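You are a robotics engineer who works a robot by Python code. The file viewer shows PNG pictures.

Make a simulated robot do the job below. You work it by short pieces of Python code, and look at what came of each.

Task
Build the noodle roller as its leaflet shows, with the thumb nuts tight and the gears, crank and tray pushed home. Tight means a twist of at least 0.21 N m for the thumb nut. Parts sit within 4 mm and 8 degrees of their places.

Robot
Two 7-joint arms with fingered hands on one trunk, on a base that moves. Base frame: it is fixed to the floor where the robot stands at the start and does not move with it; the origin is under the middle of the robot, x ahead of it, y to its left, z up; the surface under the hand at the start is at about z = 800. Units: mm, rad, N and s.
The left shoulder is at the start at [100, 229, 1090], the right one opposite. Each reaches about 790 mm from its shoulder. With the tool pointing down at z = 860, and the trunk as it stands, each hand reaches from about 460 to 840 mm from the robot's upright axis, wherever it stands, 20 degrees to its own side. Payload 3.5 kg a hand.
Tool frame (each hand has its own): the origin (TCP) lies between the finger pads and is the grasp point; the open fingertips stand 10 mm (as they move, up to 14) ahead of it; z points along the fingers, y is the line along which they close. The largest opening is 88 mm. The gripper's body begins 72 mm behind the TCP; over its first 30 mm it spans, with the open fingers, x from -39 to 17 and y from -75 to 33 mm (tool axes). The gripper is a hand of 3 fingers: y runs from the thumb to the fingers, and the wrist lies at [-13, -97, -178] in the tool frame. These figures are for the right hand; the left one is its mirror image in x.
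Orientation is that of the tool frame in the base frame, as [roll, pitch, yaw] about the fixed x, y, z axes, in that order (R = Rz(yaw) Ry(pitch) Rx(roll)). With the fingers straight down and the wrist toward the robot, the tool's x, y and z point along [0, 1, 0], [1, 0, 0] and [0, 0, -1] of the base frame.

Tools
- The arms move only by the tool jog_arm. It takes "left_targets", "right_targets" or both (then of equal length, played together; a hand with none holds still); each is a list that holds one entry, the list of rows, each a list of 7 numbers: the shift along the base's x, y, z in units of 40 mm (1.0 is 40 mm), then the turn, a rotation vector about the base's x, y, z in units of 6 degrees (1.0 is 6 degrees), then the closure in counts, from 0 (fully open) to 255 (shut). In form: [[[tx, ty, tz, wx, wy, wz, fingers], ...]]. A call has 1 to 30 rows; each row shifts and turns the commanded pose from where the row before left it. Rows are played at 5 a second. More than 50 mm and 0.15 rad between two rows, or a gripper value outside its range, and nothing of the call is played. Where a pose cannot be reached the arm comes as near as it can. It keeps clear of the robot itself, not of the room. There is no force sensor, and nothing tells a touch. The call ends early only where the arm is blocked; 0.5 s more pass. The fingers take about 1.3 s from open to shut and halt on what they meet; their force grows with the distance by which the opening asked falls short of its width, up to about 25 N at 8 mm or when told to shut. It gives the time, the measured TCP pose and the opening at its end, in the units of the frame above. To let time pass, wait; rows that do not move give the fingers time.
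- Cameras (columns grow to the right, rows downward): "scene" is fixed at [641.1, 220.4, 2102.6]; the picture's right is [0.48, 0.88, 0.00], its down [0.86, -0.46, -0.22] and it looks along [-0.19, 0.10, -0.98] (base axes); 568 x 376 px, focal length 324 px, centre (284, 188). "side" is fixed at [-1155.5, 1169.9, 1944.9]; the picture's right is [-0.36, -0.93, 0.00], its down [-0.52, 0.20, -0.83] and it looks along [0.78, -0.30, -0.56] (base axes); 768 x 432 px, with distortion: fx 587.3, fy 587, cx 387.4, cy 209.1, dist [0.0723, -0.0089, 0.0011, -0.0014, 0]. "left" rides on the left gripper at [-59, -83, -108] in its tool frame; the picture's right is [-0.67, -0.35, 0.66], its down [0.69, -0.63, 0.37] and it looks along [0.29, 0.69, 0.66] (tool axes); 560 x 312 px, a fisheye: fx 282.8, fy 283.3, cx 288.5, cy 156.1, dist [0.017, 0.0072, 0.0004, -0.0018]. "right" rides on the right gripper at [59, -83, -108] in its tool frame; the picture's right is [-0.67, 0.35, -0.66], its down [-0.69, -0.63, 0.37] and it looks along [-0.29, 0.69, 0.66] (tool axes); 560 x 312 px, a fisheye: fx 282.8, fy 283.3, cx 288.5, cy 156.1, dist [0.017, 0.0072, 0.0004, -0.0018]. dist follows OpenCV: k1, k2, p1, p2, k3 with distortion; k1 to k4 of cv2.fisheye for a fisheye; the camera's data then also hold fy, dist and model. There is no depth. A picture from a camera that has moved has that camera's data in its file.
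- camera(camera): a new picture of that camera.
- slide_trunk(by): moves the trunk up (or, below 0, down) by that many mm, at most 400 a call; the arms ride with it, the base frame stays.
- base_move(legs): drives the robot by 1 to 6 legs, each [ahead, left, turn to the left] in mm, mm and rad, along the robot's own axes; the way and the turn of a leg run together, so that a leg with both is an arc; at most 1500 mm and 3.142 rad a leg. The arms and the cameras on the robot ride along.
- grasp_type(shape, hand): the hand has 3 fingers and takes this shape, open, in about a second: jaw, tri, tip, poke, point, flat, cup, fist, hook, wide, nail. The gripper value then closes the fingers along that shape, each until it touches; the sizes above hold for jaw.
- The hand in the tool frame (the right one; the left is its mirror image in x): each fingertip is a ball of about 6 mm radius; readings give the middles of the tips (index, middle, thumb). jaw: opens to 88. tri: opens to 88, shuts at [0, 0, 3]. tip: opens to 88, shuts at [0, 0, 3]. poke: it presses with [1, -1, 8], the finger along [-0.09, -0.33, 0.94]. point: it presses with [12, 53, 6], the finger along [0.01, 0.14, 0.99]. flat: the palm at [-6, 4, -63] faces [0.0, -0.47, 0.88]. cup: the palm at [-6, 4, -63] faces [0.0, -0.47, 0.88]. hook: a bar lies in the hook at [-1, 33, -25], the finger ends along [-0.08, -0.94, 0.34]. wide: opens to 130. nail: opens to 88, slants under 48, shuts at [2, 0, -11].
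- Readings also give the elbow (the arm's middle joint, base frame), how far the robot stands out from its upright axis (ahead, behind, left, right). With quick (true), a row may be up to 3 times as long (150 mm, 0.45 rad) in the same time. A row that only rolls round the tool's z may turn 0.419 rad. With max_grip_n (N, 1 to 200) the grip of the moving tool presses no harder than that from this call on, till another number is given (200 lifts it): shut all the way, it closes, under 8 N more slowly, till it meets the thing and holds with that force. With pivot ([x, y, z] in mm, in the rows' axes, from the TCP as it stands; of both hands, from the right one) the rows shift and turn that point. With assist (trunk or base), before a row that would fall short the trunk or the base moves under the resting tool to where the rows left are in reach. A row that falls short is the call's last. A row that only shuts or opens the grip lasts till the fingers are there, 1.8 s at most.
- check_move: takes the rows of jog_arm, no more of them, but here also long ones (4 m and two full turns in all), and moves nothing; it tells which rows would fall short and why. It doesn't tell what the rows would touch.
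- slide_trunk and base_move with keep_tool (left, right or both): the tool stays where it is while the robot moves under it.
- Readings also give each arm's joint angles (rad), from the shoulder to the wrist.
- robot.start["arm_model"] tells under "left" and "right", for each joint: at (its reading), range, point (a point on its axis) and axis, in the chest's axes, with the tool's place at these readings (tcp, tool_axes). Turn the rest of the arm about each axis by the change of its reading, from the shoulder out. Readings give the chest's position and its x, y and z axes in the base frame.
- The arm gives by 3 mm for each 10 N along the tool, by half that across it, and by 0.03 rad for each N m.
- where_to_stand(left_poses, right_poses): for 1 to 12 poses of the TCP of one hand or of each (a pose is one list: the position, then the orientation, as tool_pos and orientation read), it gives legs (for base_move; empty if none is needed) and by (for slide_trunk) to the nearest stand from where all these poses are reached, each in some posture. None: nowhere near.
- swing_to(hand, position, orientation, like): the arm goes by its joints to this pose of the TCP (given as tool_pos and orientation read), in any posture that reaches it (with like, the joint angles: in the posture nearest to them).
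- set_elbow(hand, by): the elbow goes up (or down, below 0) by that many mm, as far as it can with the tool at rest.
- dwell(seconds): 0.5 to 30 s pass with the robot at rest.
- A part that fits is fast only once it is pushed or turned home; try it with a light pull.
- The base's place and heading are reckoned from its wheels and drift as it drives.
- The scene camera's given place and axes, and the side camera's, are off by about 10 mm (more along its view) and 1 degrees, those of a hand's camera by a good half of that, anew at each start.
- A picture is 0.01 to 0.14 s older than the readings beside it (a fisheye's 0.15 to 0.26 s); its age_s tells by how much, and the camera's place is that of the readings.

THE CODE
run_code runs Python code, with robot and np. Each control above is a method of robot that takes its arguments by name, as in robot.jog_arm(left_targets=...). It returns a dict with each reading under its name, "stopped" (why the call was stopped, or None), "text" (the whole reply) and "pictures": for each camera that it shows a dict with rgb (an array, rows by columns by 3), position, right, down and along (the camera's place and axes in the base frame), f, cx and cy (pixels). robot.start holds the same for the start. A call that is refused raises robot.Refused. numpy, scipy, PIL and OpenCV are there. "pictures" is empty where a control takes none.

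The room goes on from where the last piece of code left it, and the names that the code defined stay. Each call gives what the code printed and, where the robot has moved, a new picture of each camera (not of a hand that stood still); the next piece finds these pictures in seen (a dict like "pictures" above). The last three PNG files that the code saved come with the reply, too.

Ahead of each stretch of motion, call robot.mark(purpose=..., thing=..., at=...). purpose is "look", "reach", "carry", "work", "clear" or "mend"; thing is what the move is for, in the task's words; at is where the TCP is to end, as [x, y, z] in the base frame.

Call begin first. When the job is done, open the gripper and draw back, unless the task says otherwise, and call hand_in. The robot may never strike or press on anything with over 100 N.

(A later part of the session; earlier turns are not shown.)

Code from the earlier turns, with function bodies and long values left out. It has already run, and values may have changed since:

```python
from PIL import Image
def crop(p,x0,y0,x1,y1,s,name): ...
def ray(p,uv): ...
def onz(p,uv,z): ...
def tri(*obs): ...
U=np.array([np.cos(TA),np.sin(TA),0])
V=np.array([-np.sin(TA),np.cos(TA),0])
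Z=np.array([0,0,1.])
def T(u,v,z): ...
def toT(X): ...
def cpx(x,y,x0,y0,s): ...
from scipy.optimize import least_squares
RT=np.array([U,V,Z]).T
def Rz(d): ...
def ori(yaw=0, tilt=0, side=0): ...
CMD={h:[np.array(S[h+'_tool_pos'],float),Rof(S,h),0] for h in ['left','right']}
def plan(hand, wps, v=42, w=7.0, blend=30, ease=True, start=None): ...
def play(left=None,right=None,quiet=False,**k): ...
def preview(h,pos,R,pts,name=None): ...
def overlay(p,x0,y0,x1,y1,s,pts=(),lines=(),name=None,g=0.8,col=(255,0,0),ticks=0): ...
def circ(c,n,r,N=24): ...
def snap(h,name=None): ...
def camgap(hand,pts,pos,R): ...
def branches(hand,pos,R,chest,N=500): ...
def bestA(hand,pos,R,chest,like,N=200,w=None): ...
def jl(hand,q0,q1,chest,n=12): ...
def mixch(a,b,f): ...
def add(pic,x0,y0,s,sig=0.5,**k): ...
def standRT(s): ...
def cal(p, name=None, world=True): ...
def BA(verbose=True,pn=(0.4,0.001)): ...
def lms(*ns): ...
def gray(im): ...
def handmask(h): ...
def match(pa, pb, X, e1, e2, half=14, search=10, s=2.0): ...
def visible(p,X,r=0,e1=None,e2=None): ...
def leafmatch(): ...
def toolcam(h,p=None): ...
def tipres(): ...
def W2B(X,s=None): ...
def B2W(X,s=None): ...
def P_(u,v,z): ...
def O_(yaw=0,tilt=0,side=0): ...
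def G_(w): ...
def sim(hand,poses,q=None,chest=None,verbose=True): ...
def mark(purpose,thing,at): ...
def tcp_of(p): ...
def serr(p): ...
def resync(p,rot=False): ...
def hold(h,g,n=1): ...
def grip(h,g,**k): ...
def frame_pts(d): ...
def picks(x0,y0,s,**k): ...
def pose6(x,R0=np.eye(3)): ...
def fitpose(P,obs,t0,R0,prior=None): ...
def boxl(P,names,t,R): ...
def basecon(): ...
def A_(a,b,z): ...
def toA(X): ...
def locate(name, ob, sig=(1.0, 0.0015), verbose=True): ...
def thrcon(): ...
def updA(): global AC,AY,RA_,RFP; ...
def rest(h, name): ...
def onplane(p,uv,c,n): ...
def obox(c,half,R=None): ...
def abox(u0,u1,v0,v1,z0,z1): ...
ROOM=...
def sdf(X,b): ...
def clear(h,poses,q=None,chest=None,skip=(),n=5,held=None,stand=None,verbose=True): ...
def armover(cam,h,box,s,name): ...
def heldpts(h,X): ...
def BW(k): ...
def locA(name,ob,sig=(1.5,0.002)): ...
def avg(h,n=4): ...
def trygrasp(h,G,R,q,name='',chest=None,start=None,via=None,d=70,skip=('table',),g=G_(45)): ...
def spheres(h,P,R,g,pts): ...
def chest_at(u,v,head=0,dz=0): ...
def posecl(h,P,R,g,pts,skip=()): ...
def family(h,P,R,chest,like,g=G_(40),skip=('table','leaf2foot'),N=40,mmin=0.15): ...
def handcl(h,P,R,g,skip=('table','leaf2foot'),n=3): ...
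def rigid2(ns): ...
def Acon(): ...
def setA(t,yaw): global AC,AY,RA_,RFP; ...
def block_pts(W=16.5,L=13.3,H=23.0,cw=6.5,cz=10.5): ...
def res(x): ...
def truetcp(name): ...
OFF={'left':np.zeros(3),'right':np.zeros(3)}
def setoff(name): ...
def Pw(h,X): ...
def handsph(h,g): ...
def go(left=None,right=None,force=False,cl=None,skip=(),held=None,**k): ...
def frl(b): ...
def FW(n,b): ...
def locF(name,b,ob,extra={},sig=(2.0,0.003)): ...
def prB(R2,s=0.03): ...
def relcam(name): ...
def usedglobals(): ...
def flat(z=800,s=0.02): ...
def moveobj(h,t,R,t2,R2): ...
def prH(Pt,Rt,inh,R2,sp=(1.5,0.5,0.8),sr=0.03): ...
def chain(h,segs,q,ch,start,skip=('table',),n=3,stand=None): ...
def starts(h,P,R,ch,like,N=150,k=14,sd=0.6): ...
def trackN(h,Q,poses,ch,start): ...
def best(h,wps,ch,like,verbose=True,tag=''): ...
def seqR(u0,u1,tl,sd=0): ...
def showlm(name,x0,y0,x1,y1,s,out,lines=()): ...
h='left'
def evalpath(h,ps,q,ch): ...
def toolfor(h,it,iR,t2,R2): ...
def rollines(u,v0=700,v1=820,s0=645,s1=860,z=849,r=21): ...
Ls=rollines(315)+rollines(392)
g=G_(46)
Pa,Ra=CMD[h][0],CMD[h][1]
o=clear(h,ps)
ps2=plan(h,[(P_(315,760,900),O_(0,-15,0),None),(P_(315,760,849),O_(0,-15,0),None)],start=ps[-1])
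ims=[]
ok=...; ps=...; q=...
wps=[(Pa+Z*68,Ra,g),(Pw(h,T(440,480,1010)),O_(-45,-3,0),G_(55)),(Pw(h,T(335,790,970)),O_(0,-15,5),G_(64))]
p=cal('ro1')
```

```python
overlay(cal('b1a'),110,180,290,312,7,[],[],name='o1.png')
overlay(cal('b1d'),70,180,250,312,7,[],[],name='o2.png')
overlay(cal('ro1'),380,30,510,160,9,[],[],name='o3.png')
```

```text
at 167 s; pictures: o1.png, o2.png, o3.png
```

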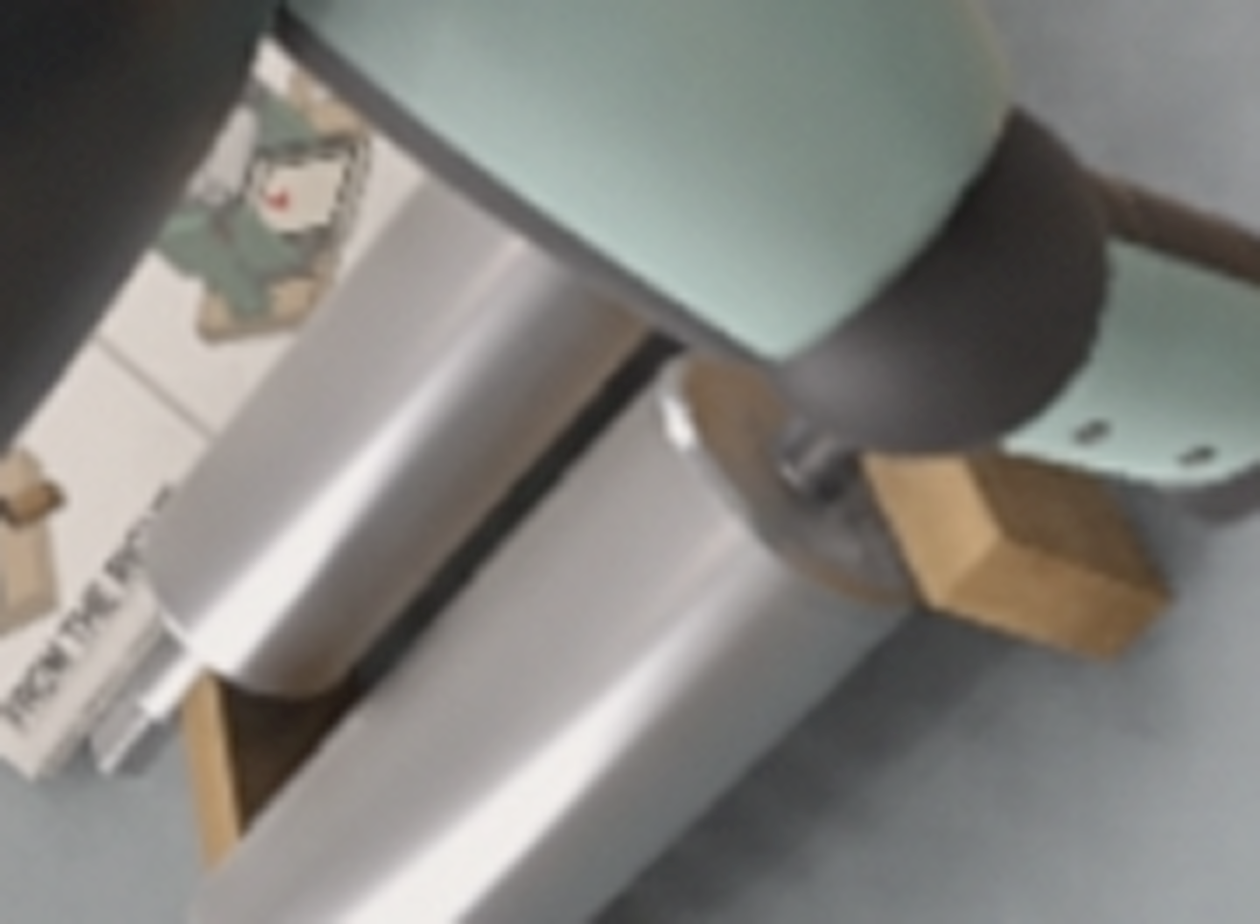

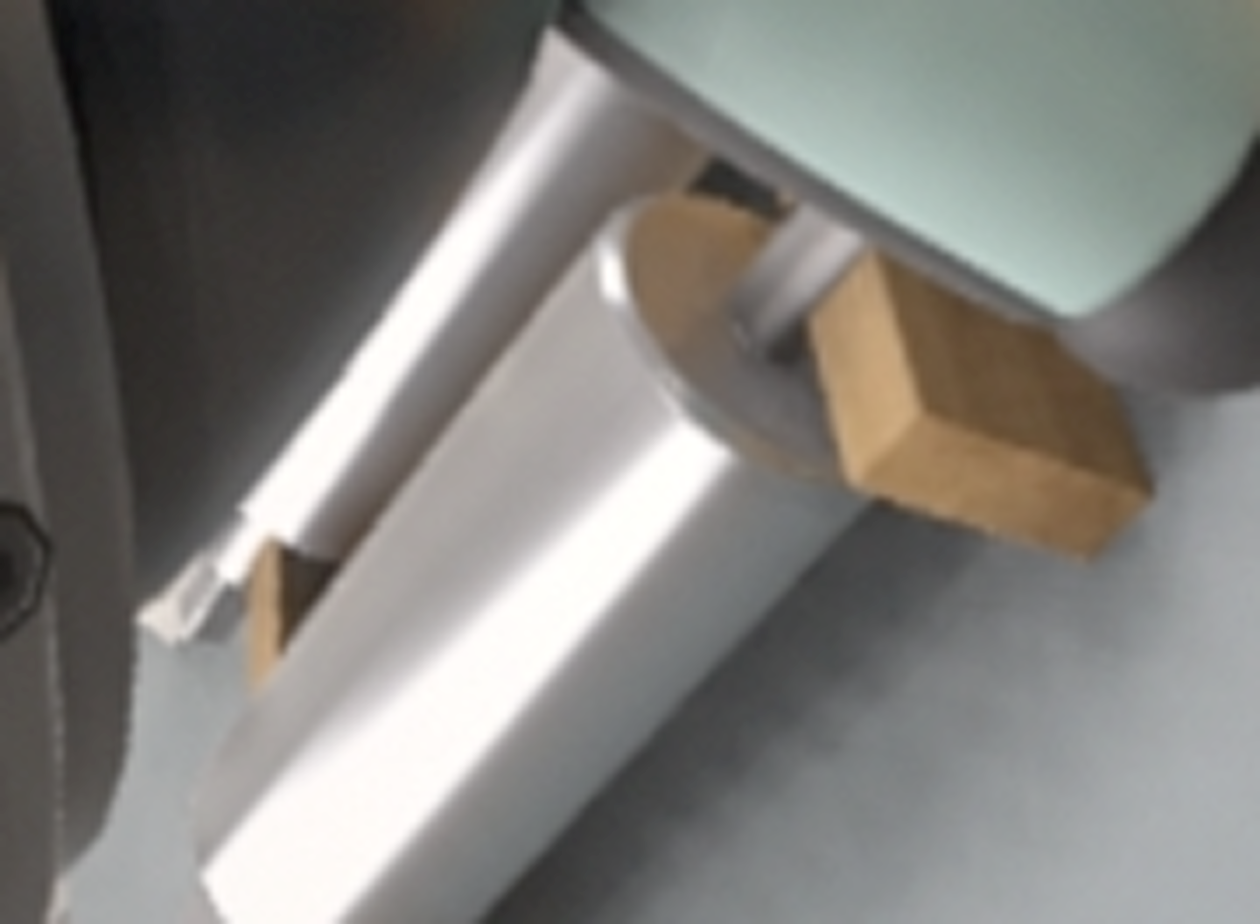

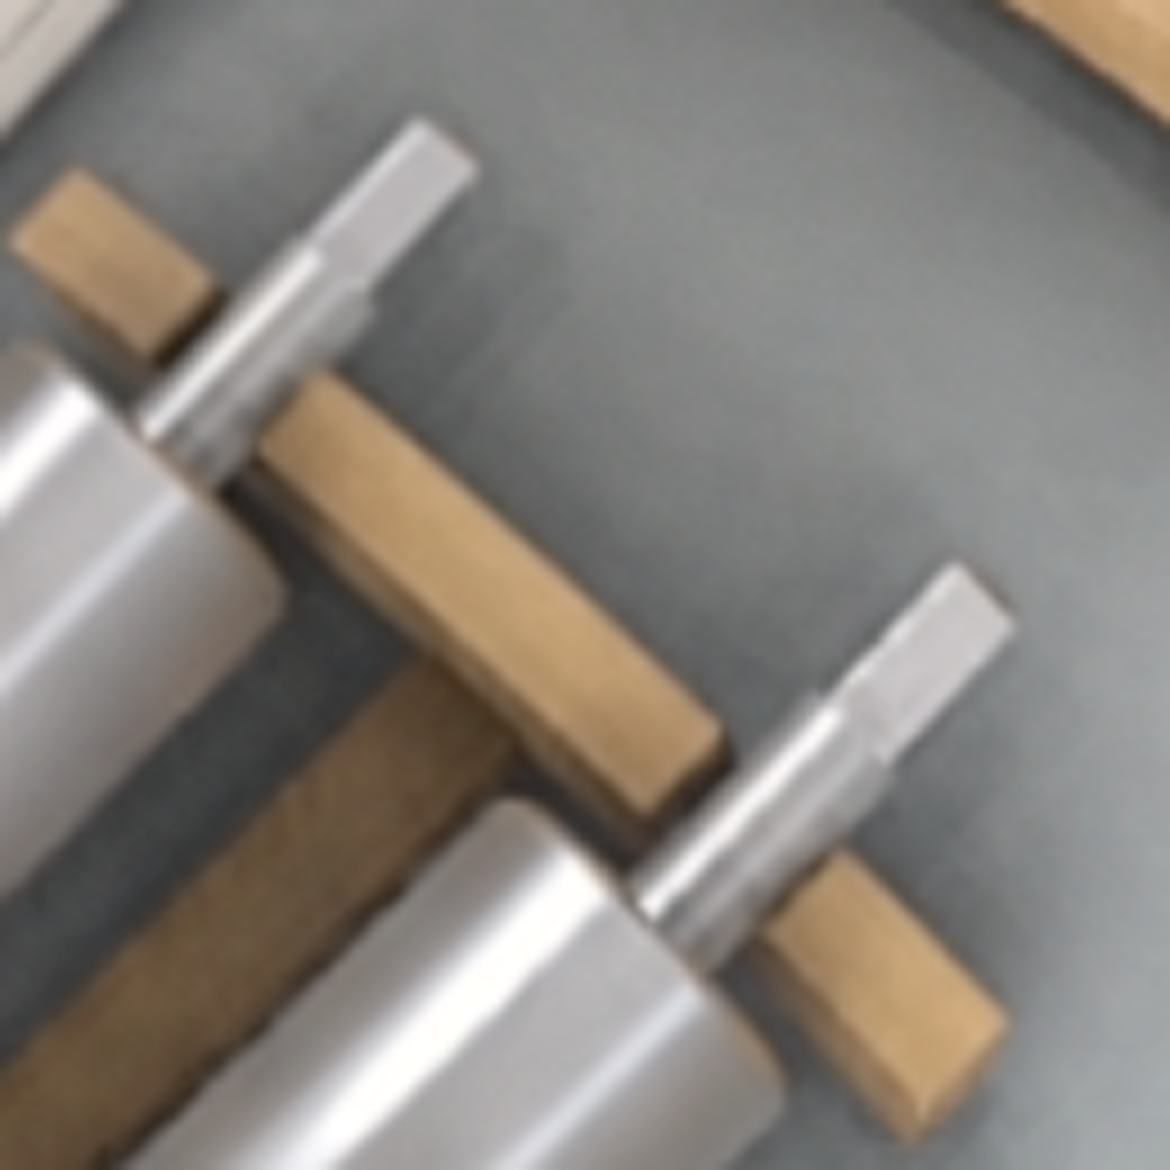

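```python
pa,pd,pr=cal('b1a'),cal('b1d'),cal('ro1')
for nm,a,d,r_ in [('outer top',(1000,540),(922,412),(1008,1022)),('inner top',(930,605),(860,490),(917,1118))]:
    X,e=tri((pa,cpx(*a,110,180,7)),(pd,cpx(*d,70,180,7)),(pr,cpx(*r_,380,30,9)));print(nm,toT(X).round(1),e)
print(toT(onz(pa,cpx(1172,598,110,180,7),800)),toT(onz(pd,cpx(1157,490,70,180,7),800)))
def linedist(p,uv,c,a):
    d=ray(p,uv);n=np.cross(d,a);n/=np.linalg.norm(n,axis=1,keepdims=True);return np.abs(n@(c-p['position']))
def cp(L,x0,y0,s): return np.array([cpx(x,y,x0,y0,s) for x,y in L])
sil=[(0,pr,cp([(345,780),(470,660),(600,540),(735,408),(885,562),(760,680),(620,795),(480,920)],270,30,4.5)),
(1,pr,cp([(160,530),(300,375),(470,190),(630,318),(460,490),(290,655)],270,30,4.5)),
(0,pa,cp([(645,385),(450,590),(250,825),(900,622),(750,770),(600,905)],110,180,7)),
(1,pa,cp([(410,195),(290,345),(165,505),(640,345),(500,505),(370,655)],110,180,7)),
(0,pd,cp([(595,240),(450,410),(290,640),(855,510),(680,710),(500,900)],70,180,7))]
shaft=[(0,pr,cp([(640,865),(805,700),(890,775),(720,970)],380,30,9)),(1,pr,cp([(140,410),(295,245),(372,318),(225,485)],380,30,9))]
def unpack(x):
    a=RT@np.array([-np.sin(x[0]),np.cos(x[0]),0]);return a,[T(x[1],760,x[3]),T(x[2],760,x[3])]
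def resr(x):
    a,C=unpack(x);return np.concatenate([linedist(p,uv,C[i],a)-x[4] for i,p,uv in sil]+[linedist(p,uv,C[i],a)-x[5] for i,p,uv in shaft])
s=least_squares(resr,[0,315,392,849,21,6],loss='soft_l1');print(np.degrees(s.x[0]).round(2),s.x[1:].round(1),s.fun.std().round(2))
ra,RC=unpack(s.x);rr=s.x[4];rz=s.x[3]
def along(p,uv,i,dz): return ((onz(p,uv,rz+dz)-RC[i])@ra).round(1),((onz(p,uv,rz+dz)-RC[i])@np.cross(ra,Z)).round(1)
print('front sq end',along(pr,cp([(958,560),(1017,625)],380,30,9),0,4.3),'sq start',along(pr,cp([(828,690),(890,757)],380,30,9),0,4.3))
print('rear sq end',along(pr,cp([(420,115),(480,170)],380,30,9),1,4.3),'sq start',along(pr,cp([(305,240),(362,292)],380,30,9),1,4.3))
print('rear left end',along(pr,cp([(63,730),(83,752)],270,30,4.5),1,4.3),'sq start',along(pr,cp([(128,690)],270,30,4.5),1,5))
print('front body ends',along(pr,cp([(822,462),(387,888)],270,30,4.5),0,rr),'rear',along(pr,cp([(570,228),(195,622)],270,30,4.5),1,rr))
```

```text
outer top [287.7 680.  836.3] [2.6, 1.9, 1.2]
inner top [288.4 692.2 835.3] [2.1, 1.7, 0.6]
[289.22127964 681.19930759 800.        ] [295.33278304 684.96605559 800.        ]
-1.57 [322.4 397.5 830.4  21.5   6. ] 1.96
front sq end (array([-111.3, -110.5]), array([ 3.2, -5.5])) sq start (array([-92.2, -91.7]), array([ 3.9, -5.2]))
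rear sq end (array([-113.5, -112.6]), array([ 4.3, -5.5])) sq start (array([-93.8, -93.3]), array([ 4.1, -5.1]))
rear left end (array([107. , 105.5]), array([ 3.1, -5.2])) sq start (np.float64(85.2), np.float64(-2.1))
front body ends (array([-61.2,  56.1]), array([-3.3, -7.4])) rear (array([-62.2,  54.3]), array([-8.7, -9.9]))
at 167 s; pictures: none, as the robot has not moved
```

```python
ROOM['rollers']=obox(T(397.5,757,831),[21.5,59,21.5],RT@Rz(-1.5))
ROOM['cradle']=obox(T(358,757,803),[70,76,3],RT@Rz(-1.5))
ROOM['cradleR']=obox(T(358,686,818),[70,6,18],RT@Rz(-1.5));ROOM['cradleL']=obox(T(358,828,818),[70,6,18],RT@Rz(-1.5))
RG=O_(-1.5,-5,0);g=G_(58)
Pg=Pw(h,T(322.4,757,831))
ps=plan(h,[(Pg+Z*62,RG,g)],v=30)
r=go(left=ps,cl=8)
rest(h,'ro2');p=cal('ro2')
def rolm(c,a,r=21.5,hl=58.7,sl=111):
    b=np.cross(a,Z);b/=np.linalg.norm(b);n=np.cross(b,a)
    sq=lambda s:[c+a*s+4.4*(b*i+n*j) for i,j in ((1,1),(1,-1),(-1,-1),(-1,1),(1,1))]
    return [circ(c+a*hl,a,r),circ(c-a*hl,a,r),circ(c+a*91.5,a,6),circ(c-a*91.5,a,6),sq(sl),sq(-sl)]
def rolsil(p,c,a,r=21.5,hl=58.7):
    d=c-p['position'];d=d-a*(d@a);D=np.linalg.norm(d);d/=D;b=np.cross(a,d);sn=r/D;cs=np.sqrt(1-sn*sn)
    return [[c+a*s+r*(sg*cs*b-sn*d) for s in (-hl,0,hl)] for sg in (1,-1)]
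def rold(p,c,a): return rolm(c,a)+rolsil(p,c,a)+rolsil(p,c,a,6,91.5)
overlay(p,210,0,560,312,3.8,[],rold(p,RC[0]-ra*2.5,ra)+rold(p,RC[1]-ra*3.7,ra),name='o1.png')
overlay(pr,270,30,560,300,4.5,[],rold(pr,RC[0]-ra*2.5,ra)+rold(pr,RC[1]-ra*3.7,ra),name='o2.png')
```

```text
left ok rows 4 min margin 0.35 j5 row 3 err 0.0 camgap 102 max dq 0.16 elbow zmin 1238 end elb [  24.  671. 1238.] q [-0.09  1.76 -0.52  1.42  2.51 -0.52 -0.58]
  clear: [('rollers', (34, 'fing', 3)), ('cradleL', (67, 'fing', 3)), ('cradleR', (73, 'fing', 3)), ('cradle', (74, 'fing', 3))]
t 168.3 stopped None base [-73.6, 111.6, 0.324] chest [-76.8, 113.5, 1200.8]
left T [318.7 755.8 896.1] err [-0.2 -4.3  4.3] rot err [ 0.17 -0.16  0.14] w 58.3 elb [  25.  670. 1252.] q [-0.11  1.8  -0.52  1.46  2.55 -0.48 -0.6 ]
left settled [318.3 755.  895.1] err [-1.  -5.1  3.4] [ 0.27 -0.15  0.21]
at 168 s; pictures: scene, left, side, o1.png, o2.png
```

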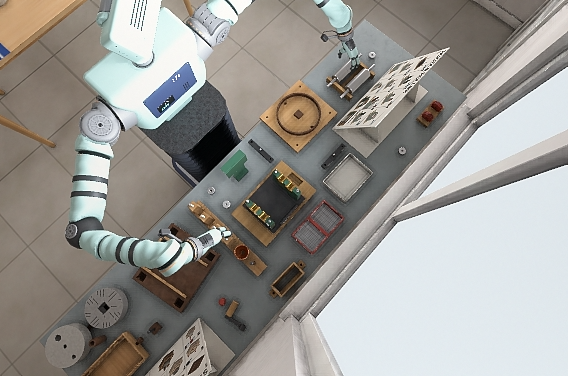

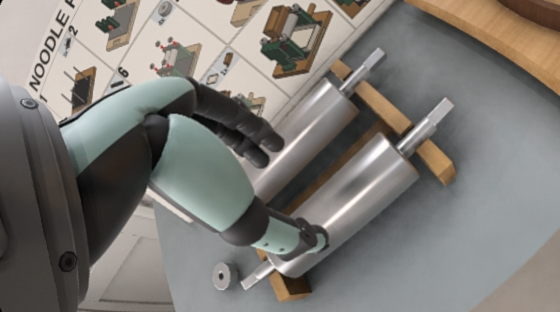

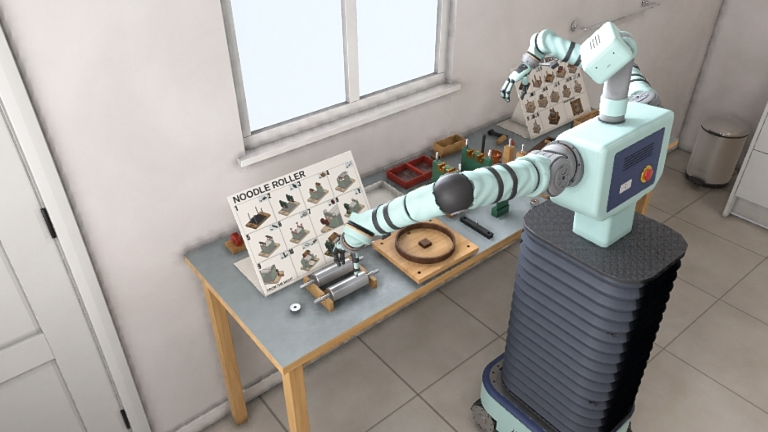

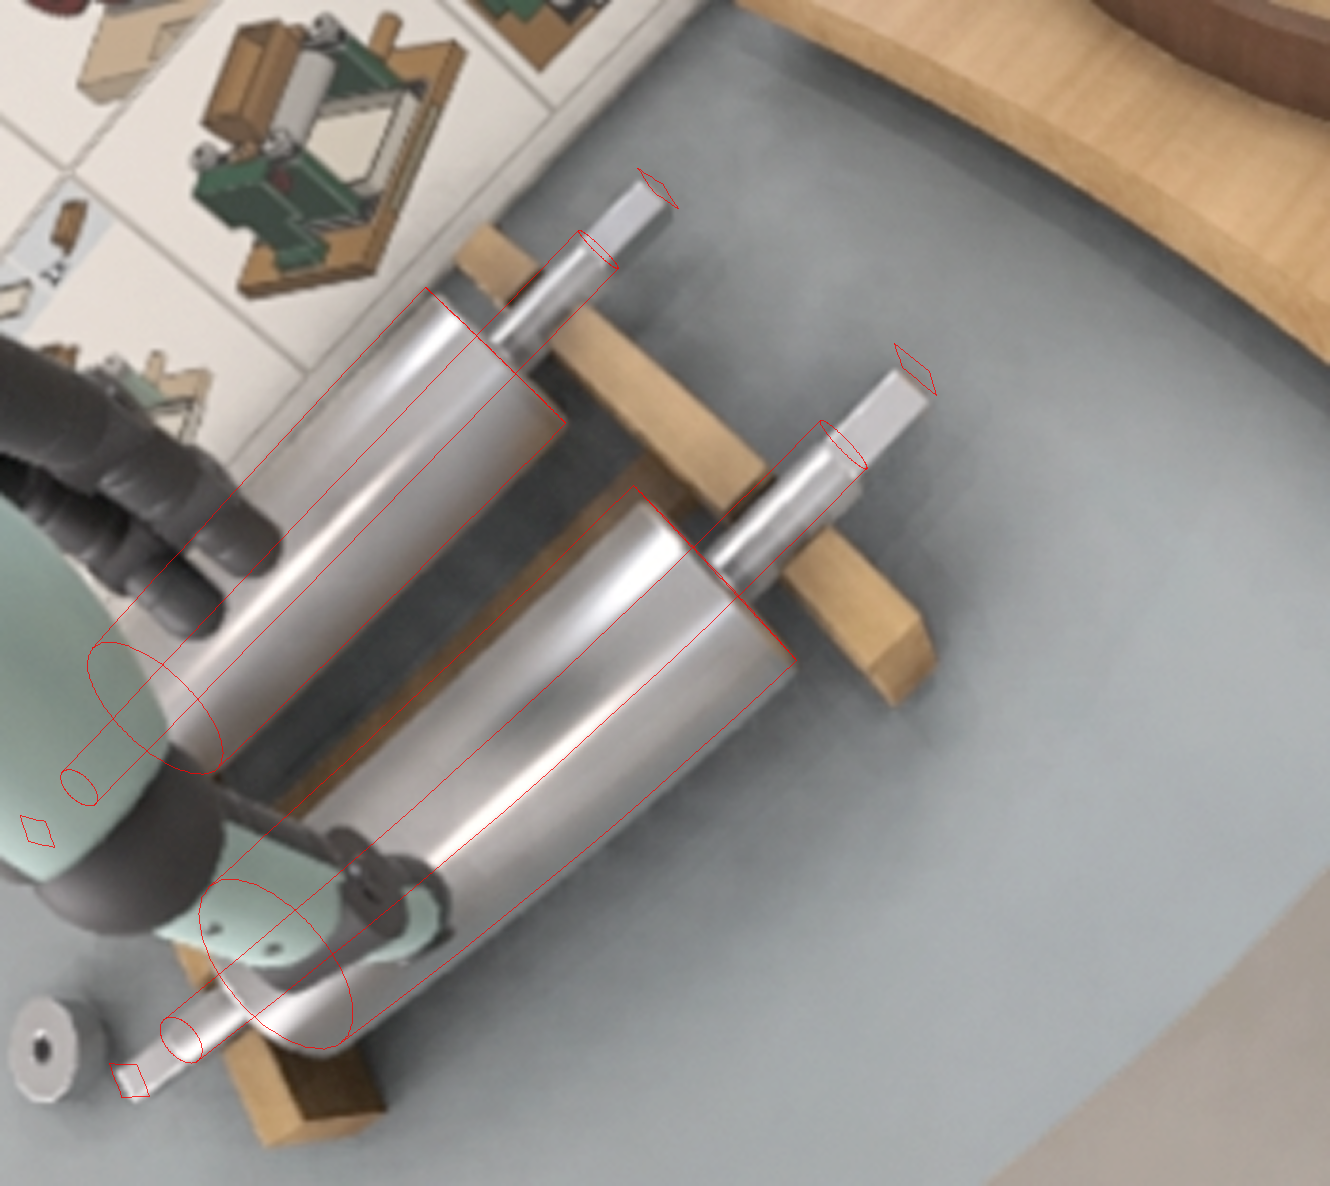

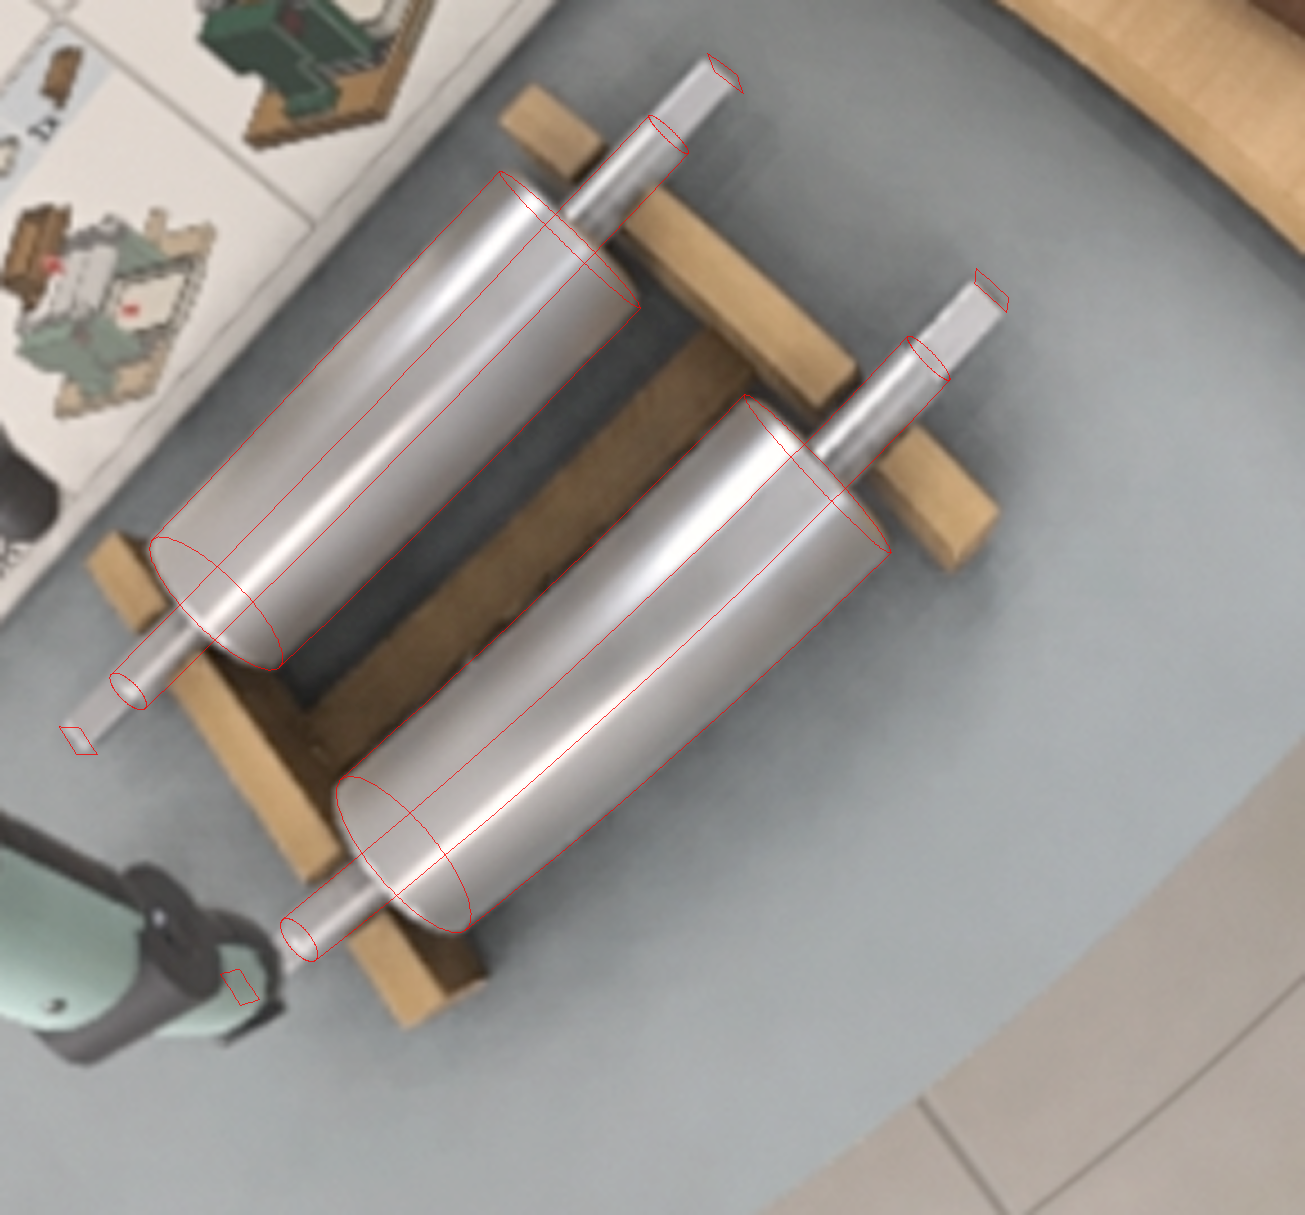

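```python
def fitroll(name,c0,a0,sil=(),shaft=(),pts=(),r=21.3,prior=None):
    # sil/shaft: outline pixels ; pts: (uv, s, radius) points of an end circle at axial position s
    p=cal(name);b0=np.cross(a0,Z);b0/=np.linalg.norm(b0);n0=np.cross(b0,a0)
    def un(x):
        a=a0+x[3]*b0+x[4]*n0;return x[:3],a/np.linalg.norm(a)
    def res(x):
        c,a=un(x);o=[]
        if len(sil): o.append(linedist(p,sil,c,a)-r)
        if len(shaft): o.append(linedist(p,shaft,c,a)-6)
        for uv,s_,rad in pts:
            C=circ(c+a*s_,a,rad,180) if rad>0 else np.array([c+a*s_]);d=ray(p,uv)[0];W=C-p['position']
            o.append([np.linalg.norm(np.cross(W,d),axis=1).min()] if rad>0 else np.cross(W[0],d))
        if prior: o.append(prior(c,a))
        return np.concatenate(o)
    s=least_squares(res,np.r_[c0,0,0],loss='soft_l1',f_scale=0.5,x_scale=[1,1,1,.01,.01],diff_step=None);c,a=un(s.x)
    print('rms %.2f'%s.fun.std(),toT(c).round(1),'yaw %.2f pitch %.2f'%(np.degrees(np.arctan2(-a@U,a@V)),np.degrees(np.arcsin(a[2]))));return c,a
sl_=cp([(305,828),(460,668),(628,510),(780,682),(600,845),(430,990),(350,1046)],210,0,3.8)
sh_=cp([(702,558),(812,445),(858,490),(752,598)],210,0,3.8)
c,a=fitroll('ro2',RC[0]-ra*2.5,ra,sl_,sh_,[(cp([(914,385)],210,0,3.8),-109.5,4.4),(cp([(125,1088)],210,0,3.8),109.5,4.4),(cp([(722,580)],210,0,3.8),-58.5,21.3)],prior=lambda c,a:[a[2]/0.003*0.3,(c[2]-830.4)/2*0.3])
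Pt,Rt=truetcp('ro2');OFF[h]=Pt-B2W(CMD[h][0]);print(toT(OFF[h]))
OFF[h]=0.6*OFF[h]+0.4*T(-0.2,-4.3,4.3)
RG=O_(np.degrees(np.arctan2(-a@U,a@V)),-5,0)
Pg=Pw(h,c-a*1.0+Z*0.5)
mark('reach','roller',Pg)
r=go(left=plan(h,[(Pg-RG[:,2]*32,RG,G_(58)),(Pg,RG,G_(56))],v=18),cl=2,skip=('table',))
rest(h,'ro3');p=cal('ro3')
overlay(p,180,0,530,312,3.8,[],rold(p,c,a),name='o1.png')
```

```text
rms 0.57 [320.4 757.3 829.8] yaw -1.37 pitch 0.07
[-1.02155028 -5.08828224  3.35272973]
left ok rows 5 min margin 0.39 j5 row 0 err 0.0 camgap 102 max dq 0.07 elbow zmin 1177 end elb [  29.  673. 1177.] q [ 0.04  1.56 -0.62  1.29  2.35 -0.51 -0.58]
  clear: [('rollers', (1, 'fing', 4)), ('cradle', (9, 'fing', 4)), ('cradleL', (45, 'fing', 4)), ('cradleR', (55, 'fing', 4))]
Traceback (most recent call last):
  File "code139", line 25, in <module>
    r=go(left=plan(h,[(Pg-RG[:,2]*32,RG,G_(58)),(Pg,RG,G_(56))],v=18),cl=2,skip=('table',))
  File "code78", line 10, in go
    if not ok and not force: raise RuntimeError('path not ok')
                             ^^^^^^^^^^^^^^^^^^^^^^^^^^^^^^^^^
RuntimeError: path not ok
at 168 s; pictures: scene, side
```

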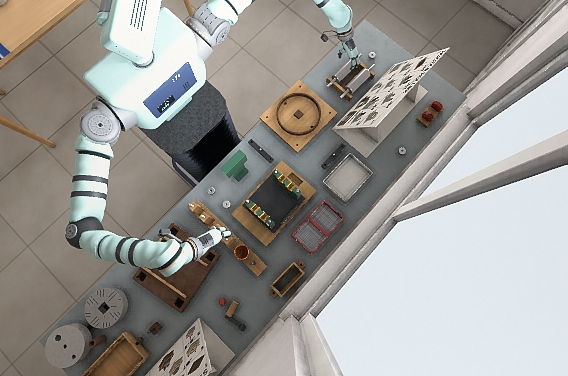

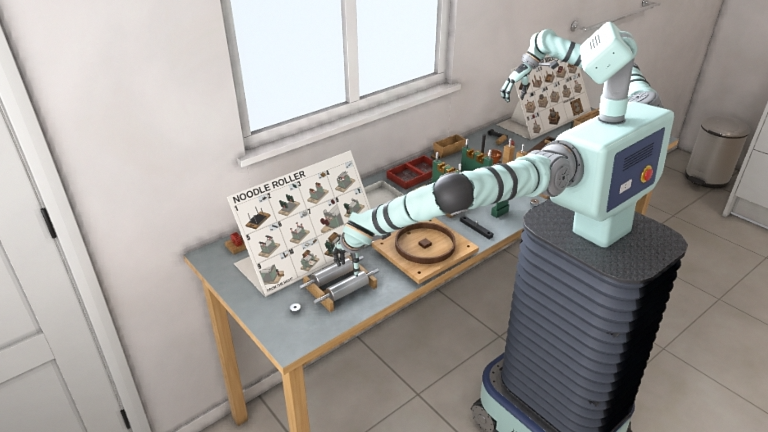

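```python
p2=cal('ro2')
for a1,a2 in [((430,660),(650,455)),((520,735),(693,497))]:
    X,e=tri((pr,cpx(*a1,380,30,9)),(p2,cpx(*a2,210,0,3.8)));print(toT(X).round(1),e)
    print(toT(onplane(pr,cpx(*a1,380,30,9),T(358,691.5,0),ra)).round(1),toT(onplane(p2,cpx(*a2,210,0,3.8),T(358,691.5,0),ra)).round(1))
X,e=tri((pr,cpx(305,715,270,30,4.5)),(p2,cpx(650,455,210,0,3.8)))
print(toT(onplane(pr,cpx(305,715,270,30,4.5),T(358,823.5,0),ra)).round(1))
```

```text
[367.6 689.3 801.5] [0.5, 0.5]
[360.7 691.4 822.3] [345.1 691.9 835.3]
[354.5 688.8 797.5] [1.1, 1.1]
[345.4 691.8 829.9] [331.1 692.2 837.1]
[371.4 823.1 807.3]
at 168 s; pictures: none, as the robot has not moved
```

```python
mark('reach','roller',Pg)
r=go(left=plan(h,[(Pg-RG[:,2]*32,RG,G_(57)),(Pg,RG,G_(55))],v=18),cl=0,skip=('table',))
rest(h,'ro3');p=cal('ro3')
overlay(p,180,0,530,312,3.8,[],rold(p,c,a),name='o1.png')
```

```text
left ok rows 5 min margin 0.39 j5 row 0 err 0.0 camgap 102 max dq 0.07 elbow zmin 1177 end elb [  29.  673. 1177.] q [ 0.04  1.56 -0.62  1.29  2.35 -0.51 -0.58]
  clear: [('rollers', (1, 'fing', 3)), ('cradle', (9, 'fing', 4)), ('cradleL', (45, 'fing', 4)), ('cradleR', (55, 'fing', 4))]
t 169.6 stopped None base [-73.6, 111.6, 0.324] chest [-77.0, 113.1, 1197.8]
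left T [320.1 756.8 828.5] err [-0.5 -4.4  1.9] rot err [ 0.05 -0.15  0.01] w 55.8 elb [  27.  674. 1186.] q [ 0.03  1.6  -0.63  1.34  2.37 -0.48 -0.59]
left settled [320.6 756.9 829.4] err [-0.4 -4.2  2.8] [ 0.17 -0.21  0.09]
at 170 s; pictures: scene, left, side, o1.png
```

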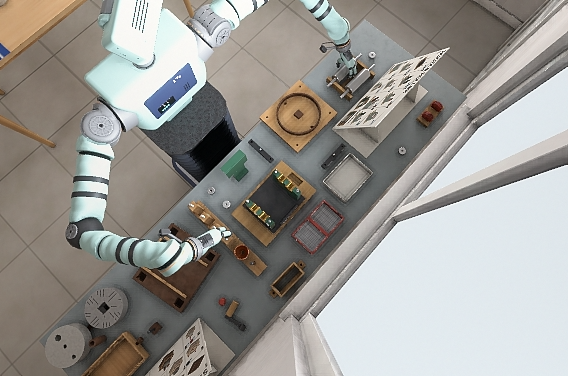

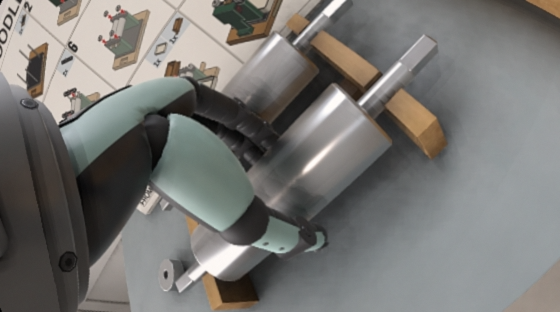

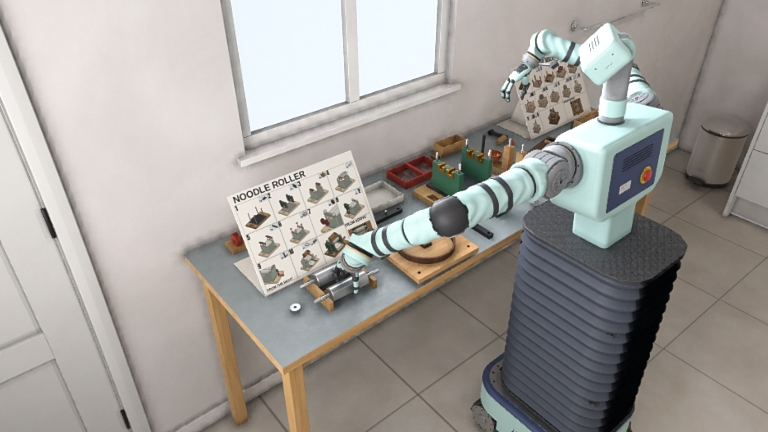

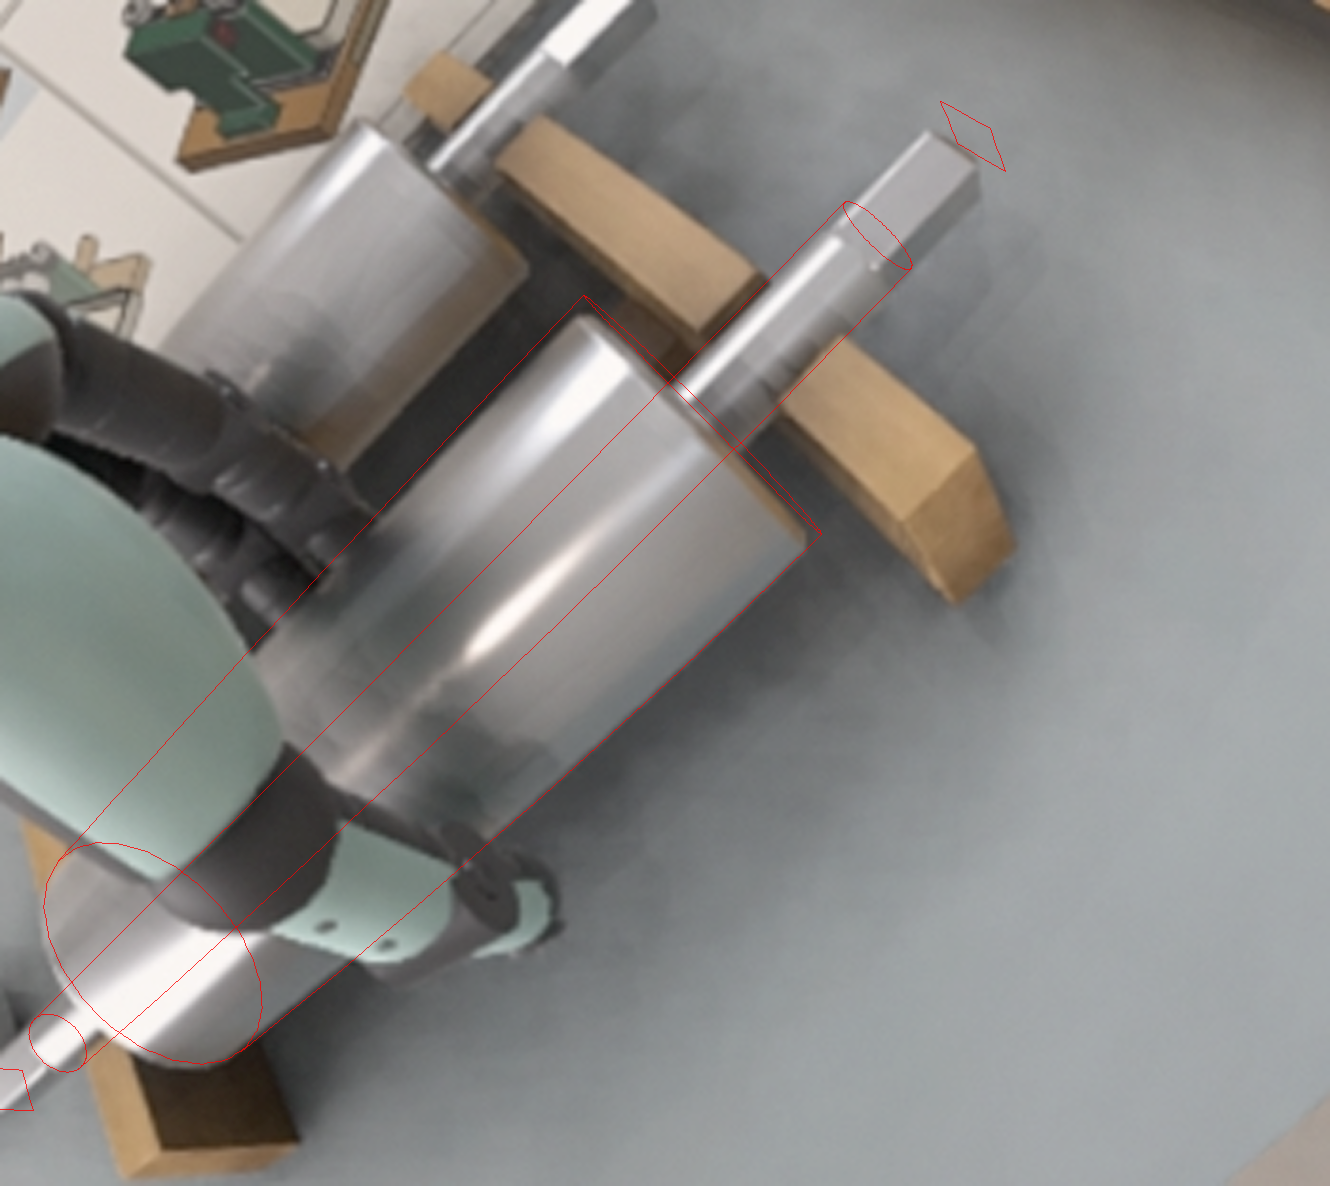

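```python
r=grip(h,255,max_grip_n=14)
rest(h,'ro4')
Pa,Ra=CMD[h][0],CMD[h][1]
mark('carry','roller',A_(-22.3,0,924))
r=play(left=[(Pa+Z*dz,Ra,255) for dz in (3,9,18,30)]);print(r['left_fingertips'])
rest(h,'ro5');p=cal('ro5')
c=c+a*1.5+Z*30
overlay(p,170,0,520,312,3.8,[],rold(p,c,a),name='o1.png')
```

```text
t 170.9 stopped None base [-73.6, 111.6, 0.324] chest [-77.2, 112.2, 1196.7]
left T [320.3 755.9 827.8] err [-0.4 -5.3  1.2] rot err [ 0.06 -0.1   0.01] w 37.0 elb [  29.  670. 1187.] q [ 0.03  1.61 -0.64  1.34  2.37 -0.48 -0.58]
[[-5.4, 22.6, 3.5], [9.3, 24.7, 3.4], [-0.1, -27.2, 3.5]]
left settled [321.4 756.6 827.8] err [ 0.3 -4.5  1.2] [ 0.19 -0.1   0.09]
t 172.2 stopped None base [-73.6, 111.6, 0.324] chest [-77.3, 114.1, 1197.2]
left T [320.9 758.4 858.6] err [ 0.2 -2.8  2. ] rot err [-0.06  0.02  0.18] w 33.3 elb [  26.  671. 1215.] q [-0.03  1.7  -0.58  1.4   2.44 -0.48 -0.58]
[[-4.4, 21.6, 3.5], [10.0, 23.8, 4.1], [0.0, -24.9, 3.1]]
left settled [320.4 758.1 857.4] err [-0.7 -3.   0.8] [ 0.05 -0.06 -0.04]
at 172 s; pictures: scene, left, side, o1.png
```

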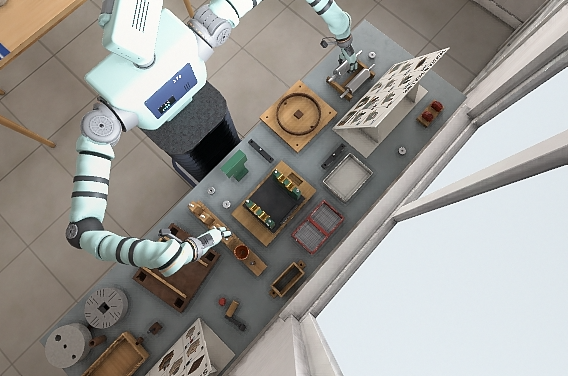

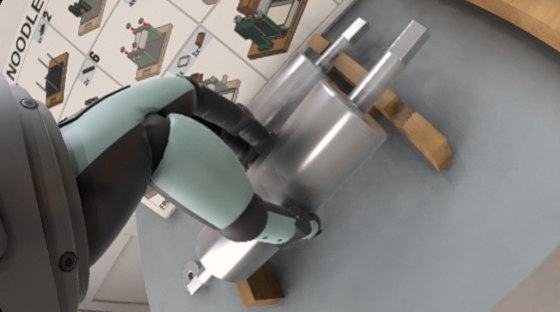

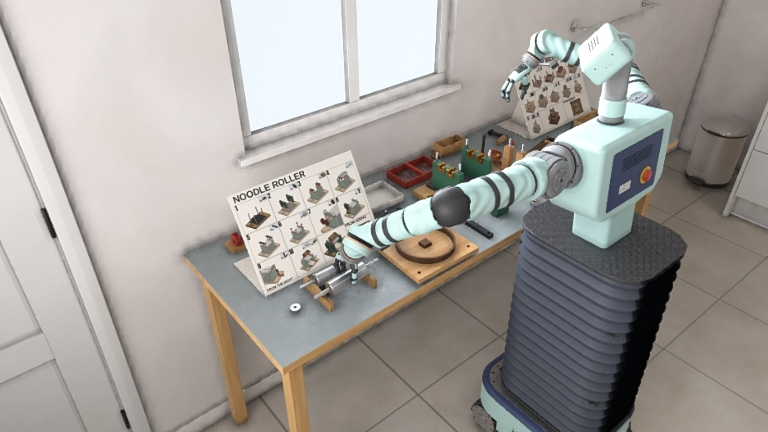

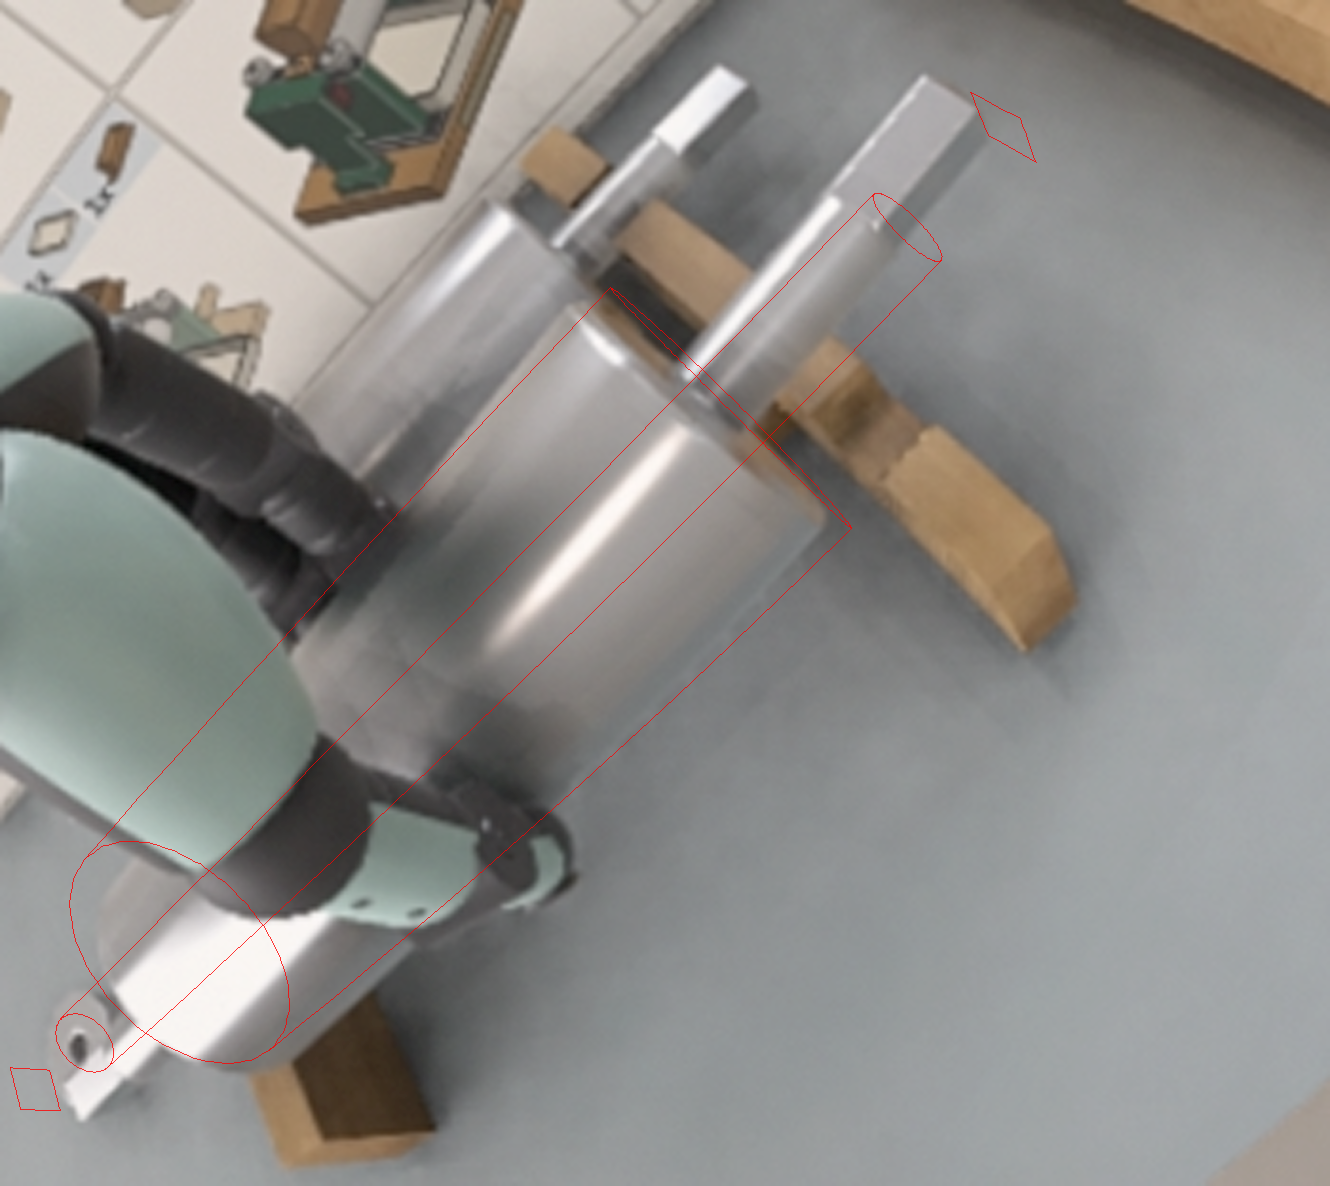

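```python
overlay(p,160,190,300,312,9,[],[],name='o2.png')
sl_=cp([(560,320),(480,415),(420,490),(815,545),(700,665),(590,780),(400,955),(300,1050),(105,905)],170,0,3.8)
sh_=cp([(690,358),(820,205),(895,262),(765,410)],170,0,3.8)
c,a=fitroll('ro5',c,a,sl_,sh_,[(cp([(950,90)],170,0,3.8),-109.5,4.4),(cp([(73,1105)],170,0,3.8),109.5,4.4),(cp([(680,390)],170,0,3.8),-58.5,21.3)])
Pt,Rt=truetcp('ro5');print((Rt.T@(c-Pt)).round(1),(Rt.T@a).round(3))
overlay(p,170,0,520,312,3.8,[],rold(p,c,a),name='o1.png')
ps_=avg('side',4);crop(ps_,280,230,400,320,9,'o3.png')
```

```text
rms 0.71 [319.  761.3 859.8] yaw 0.72 pitch -2.61
[ 3.1 -1.7 -2.2] [ 0.998 -0.033  0.049]
at 172 s; pictures: o2.png, o1.png, o3.png
```

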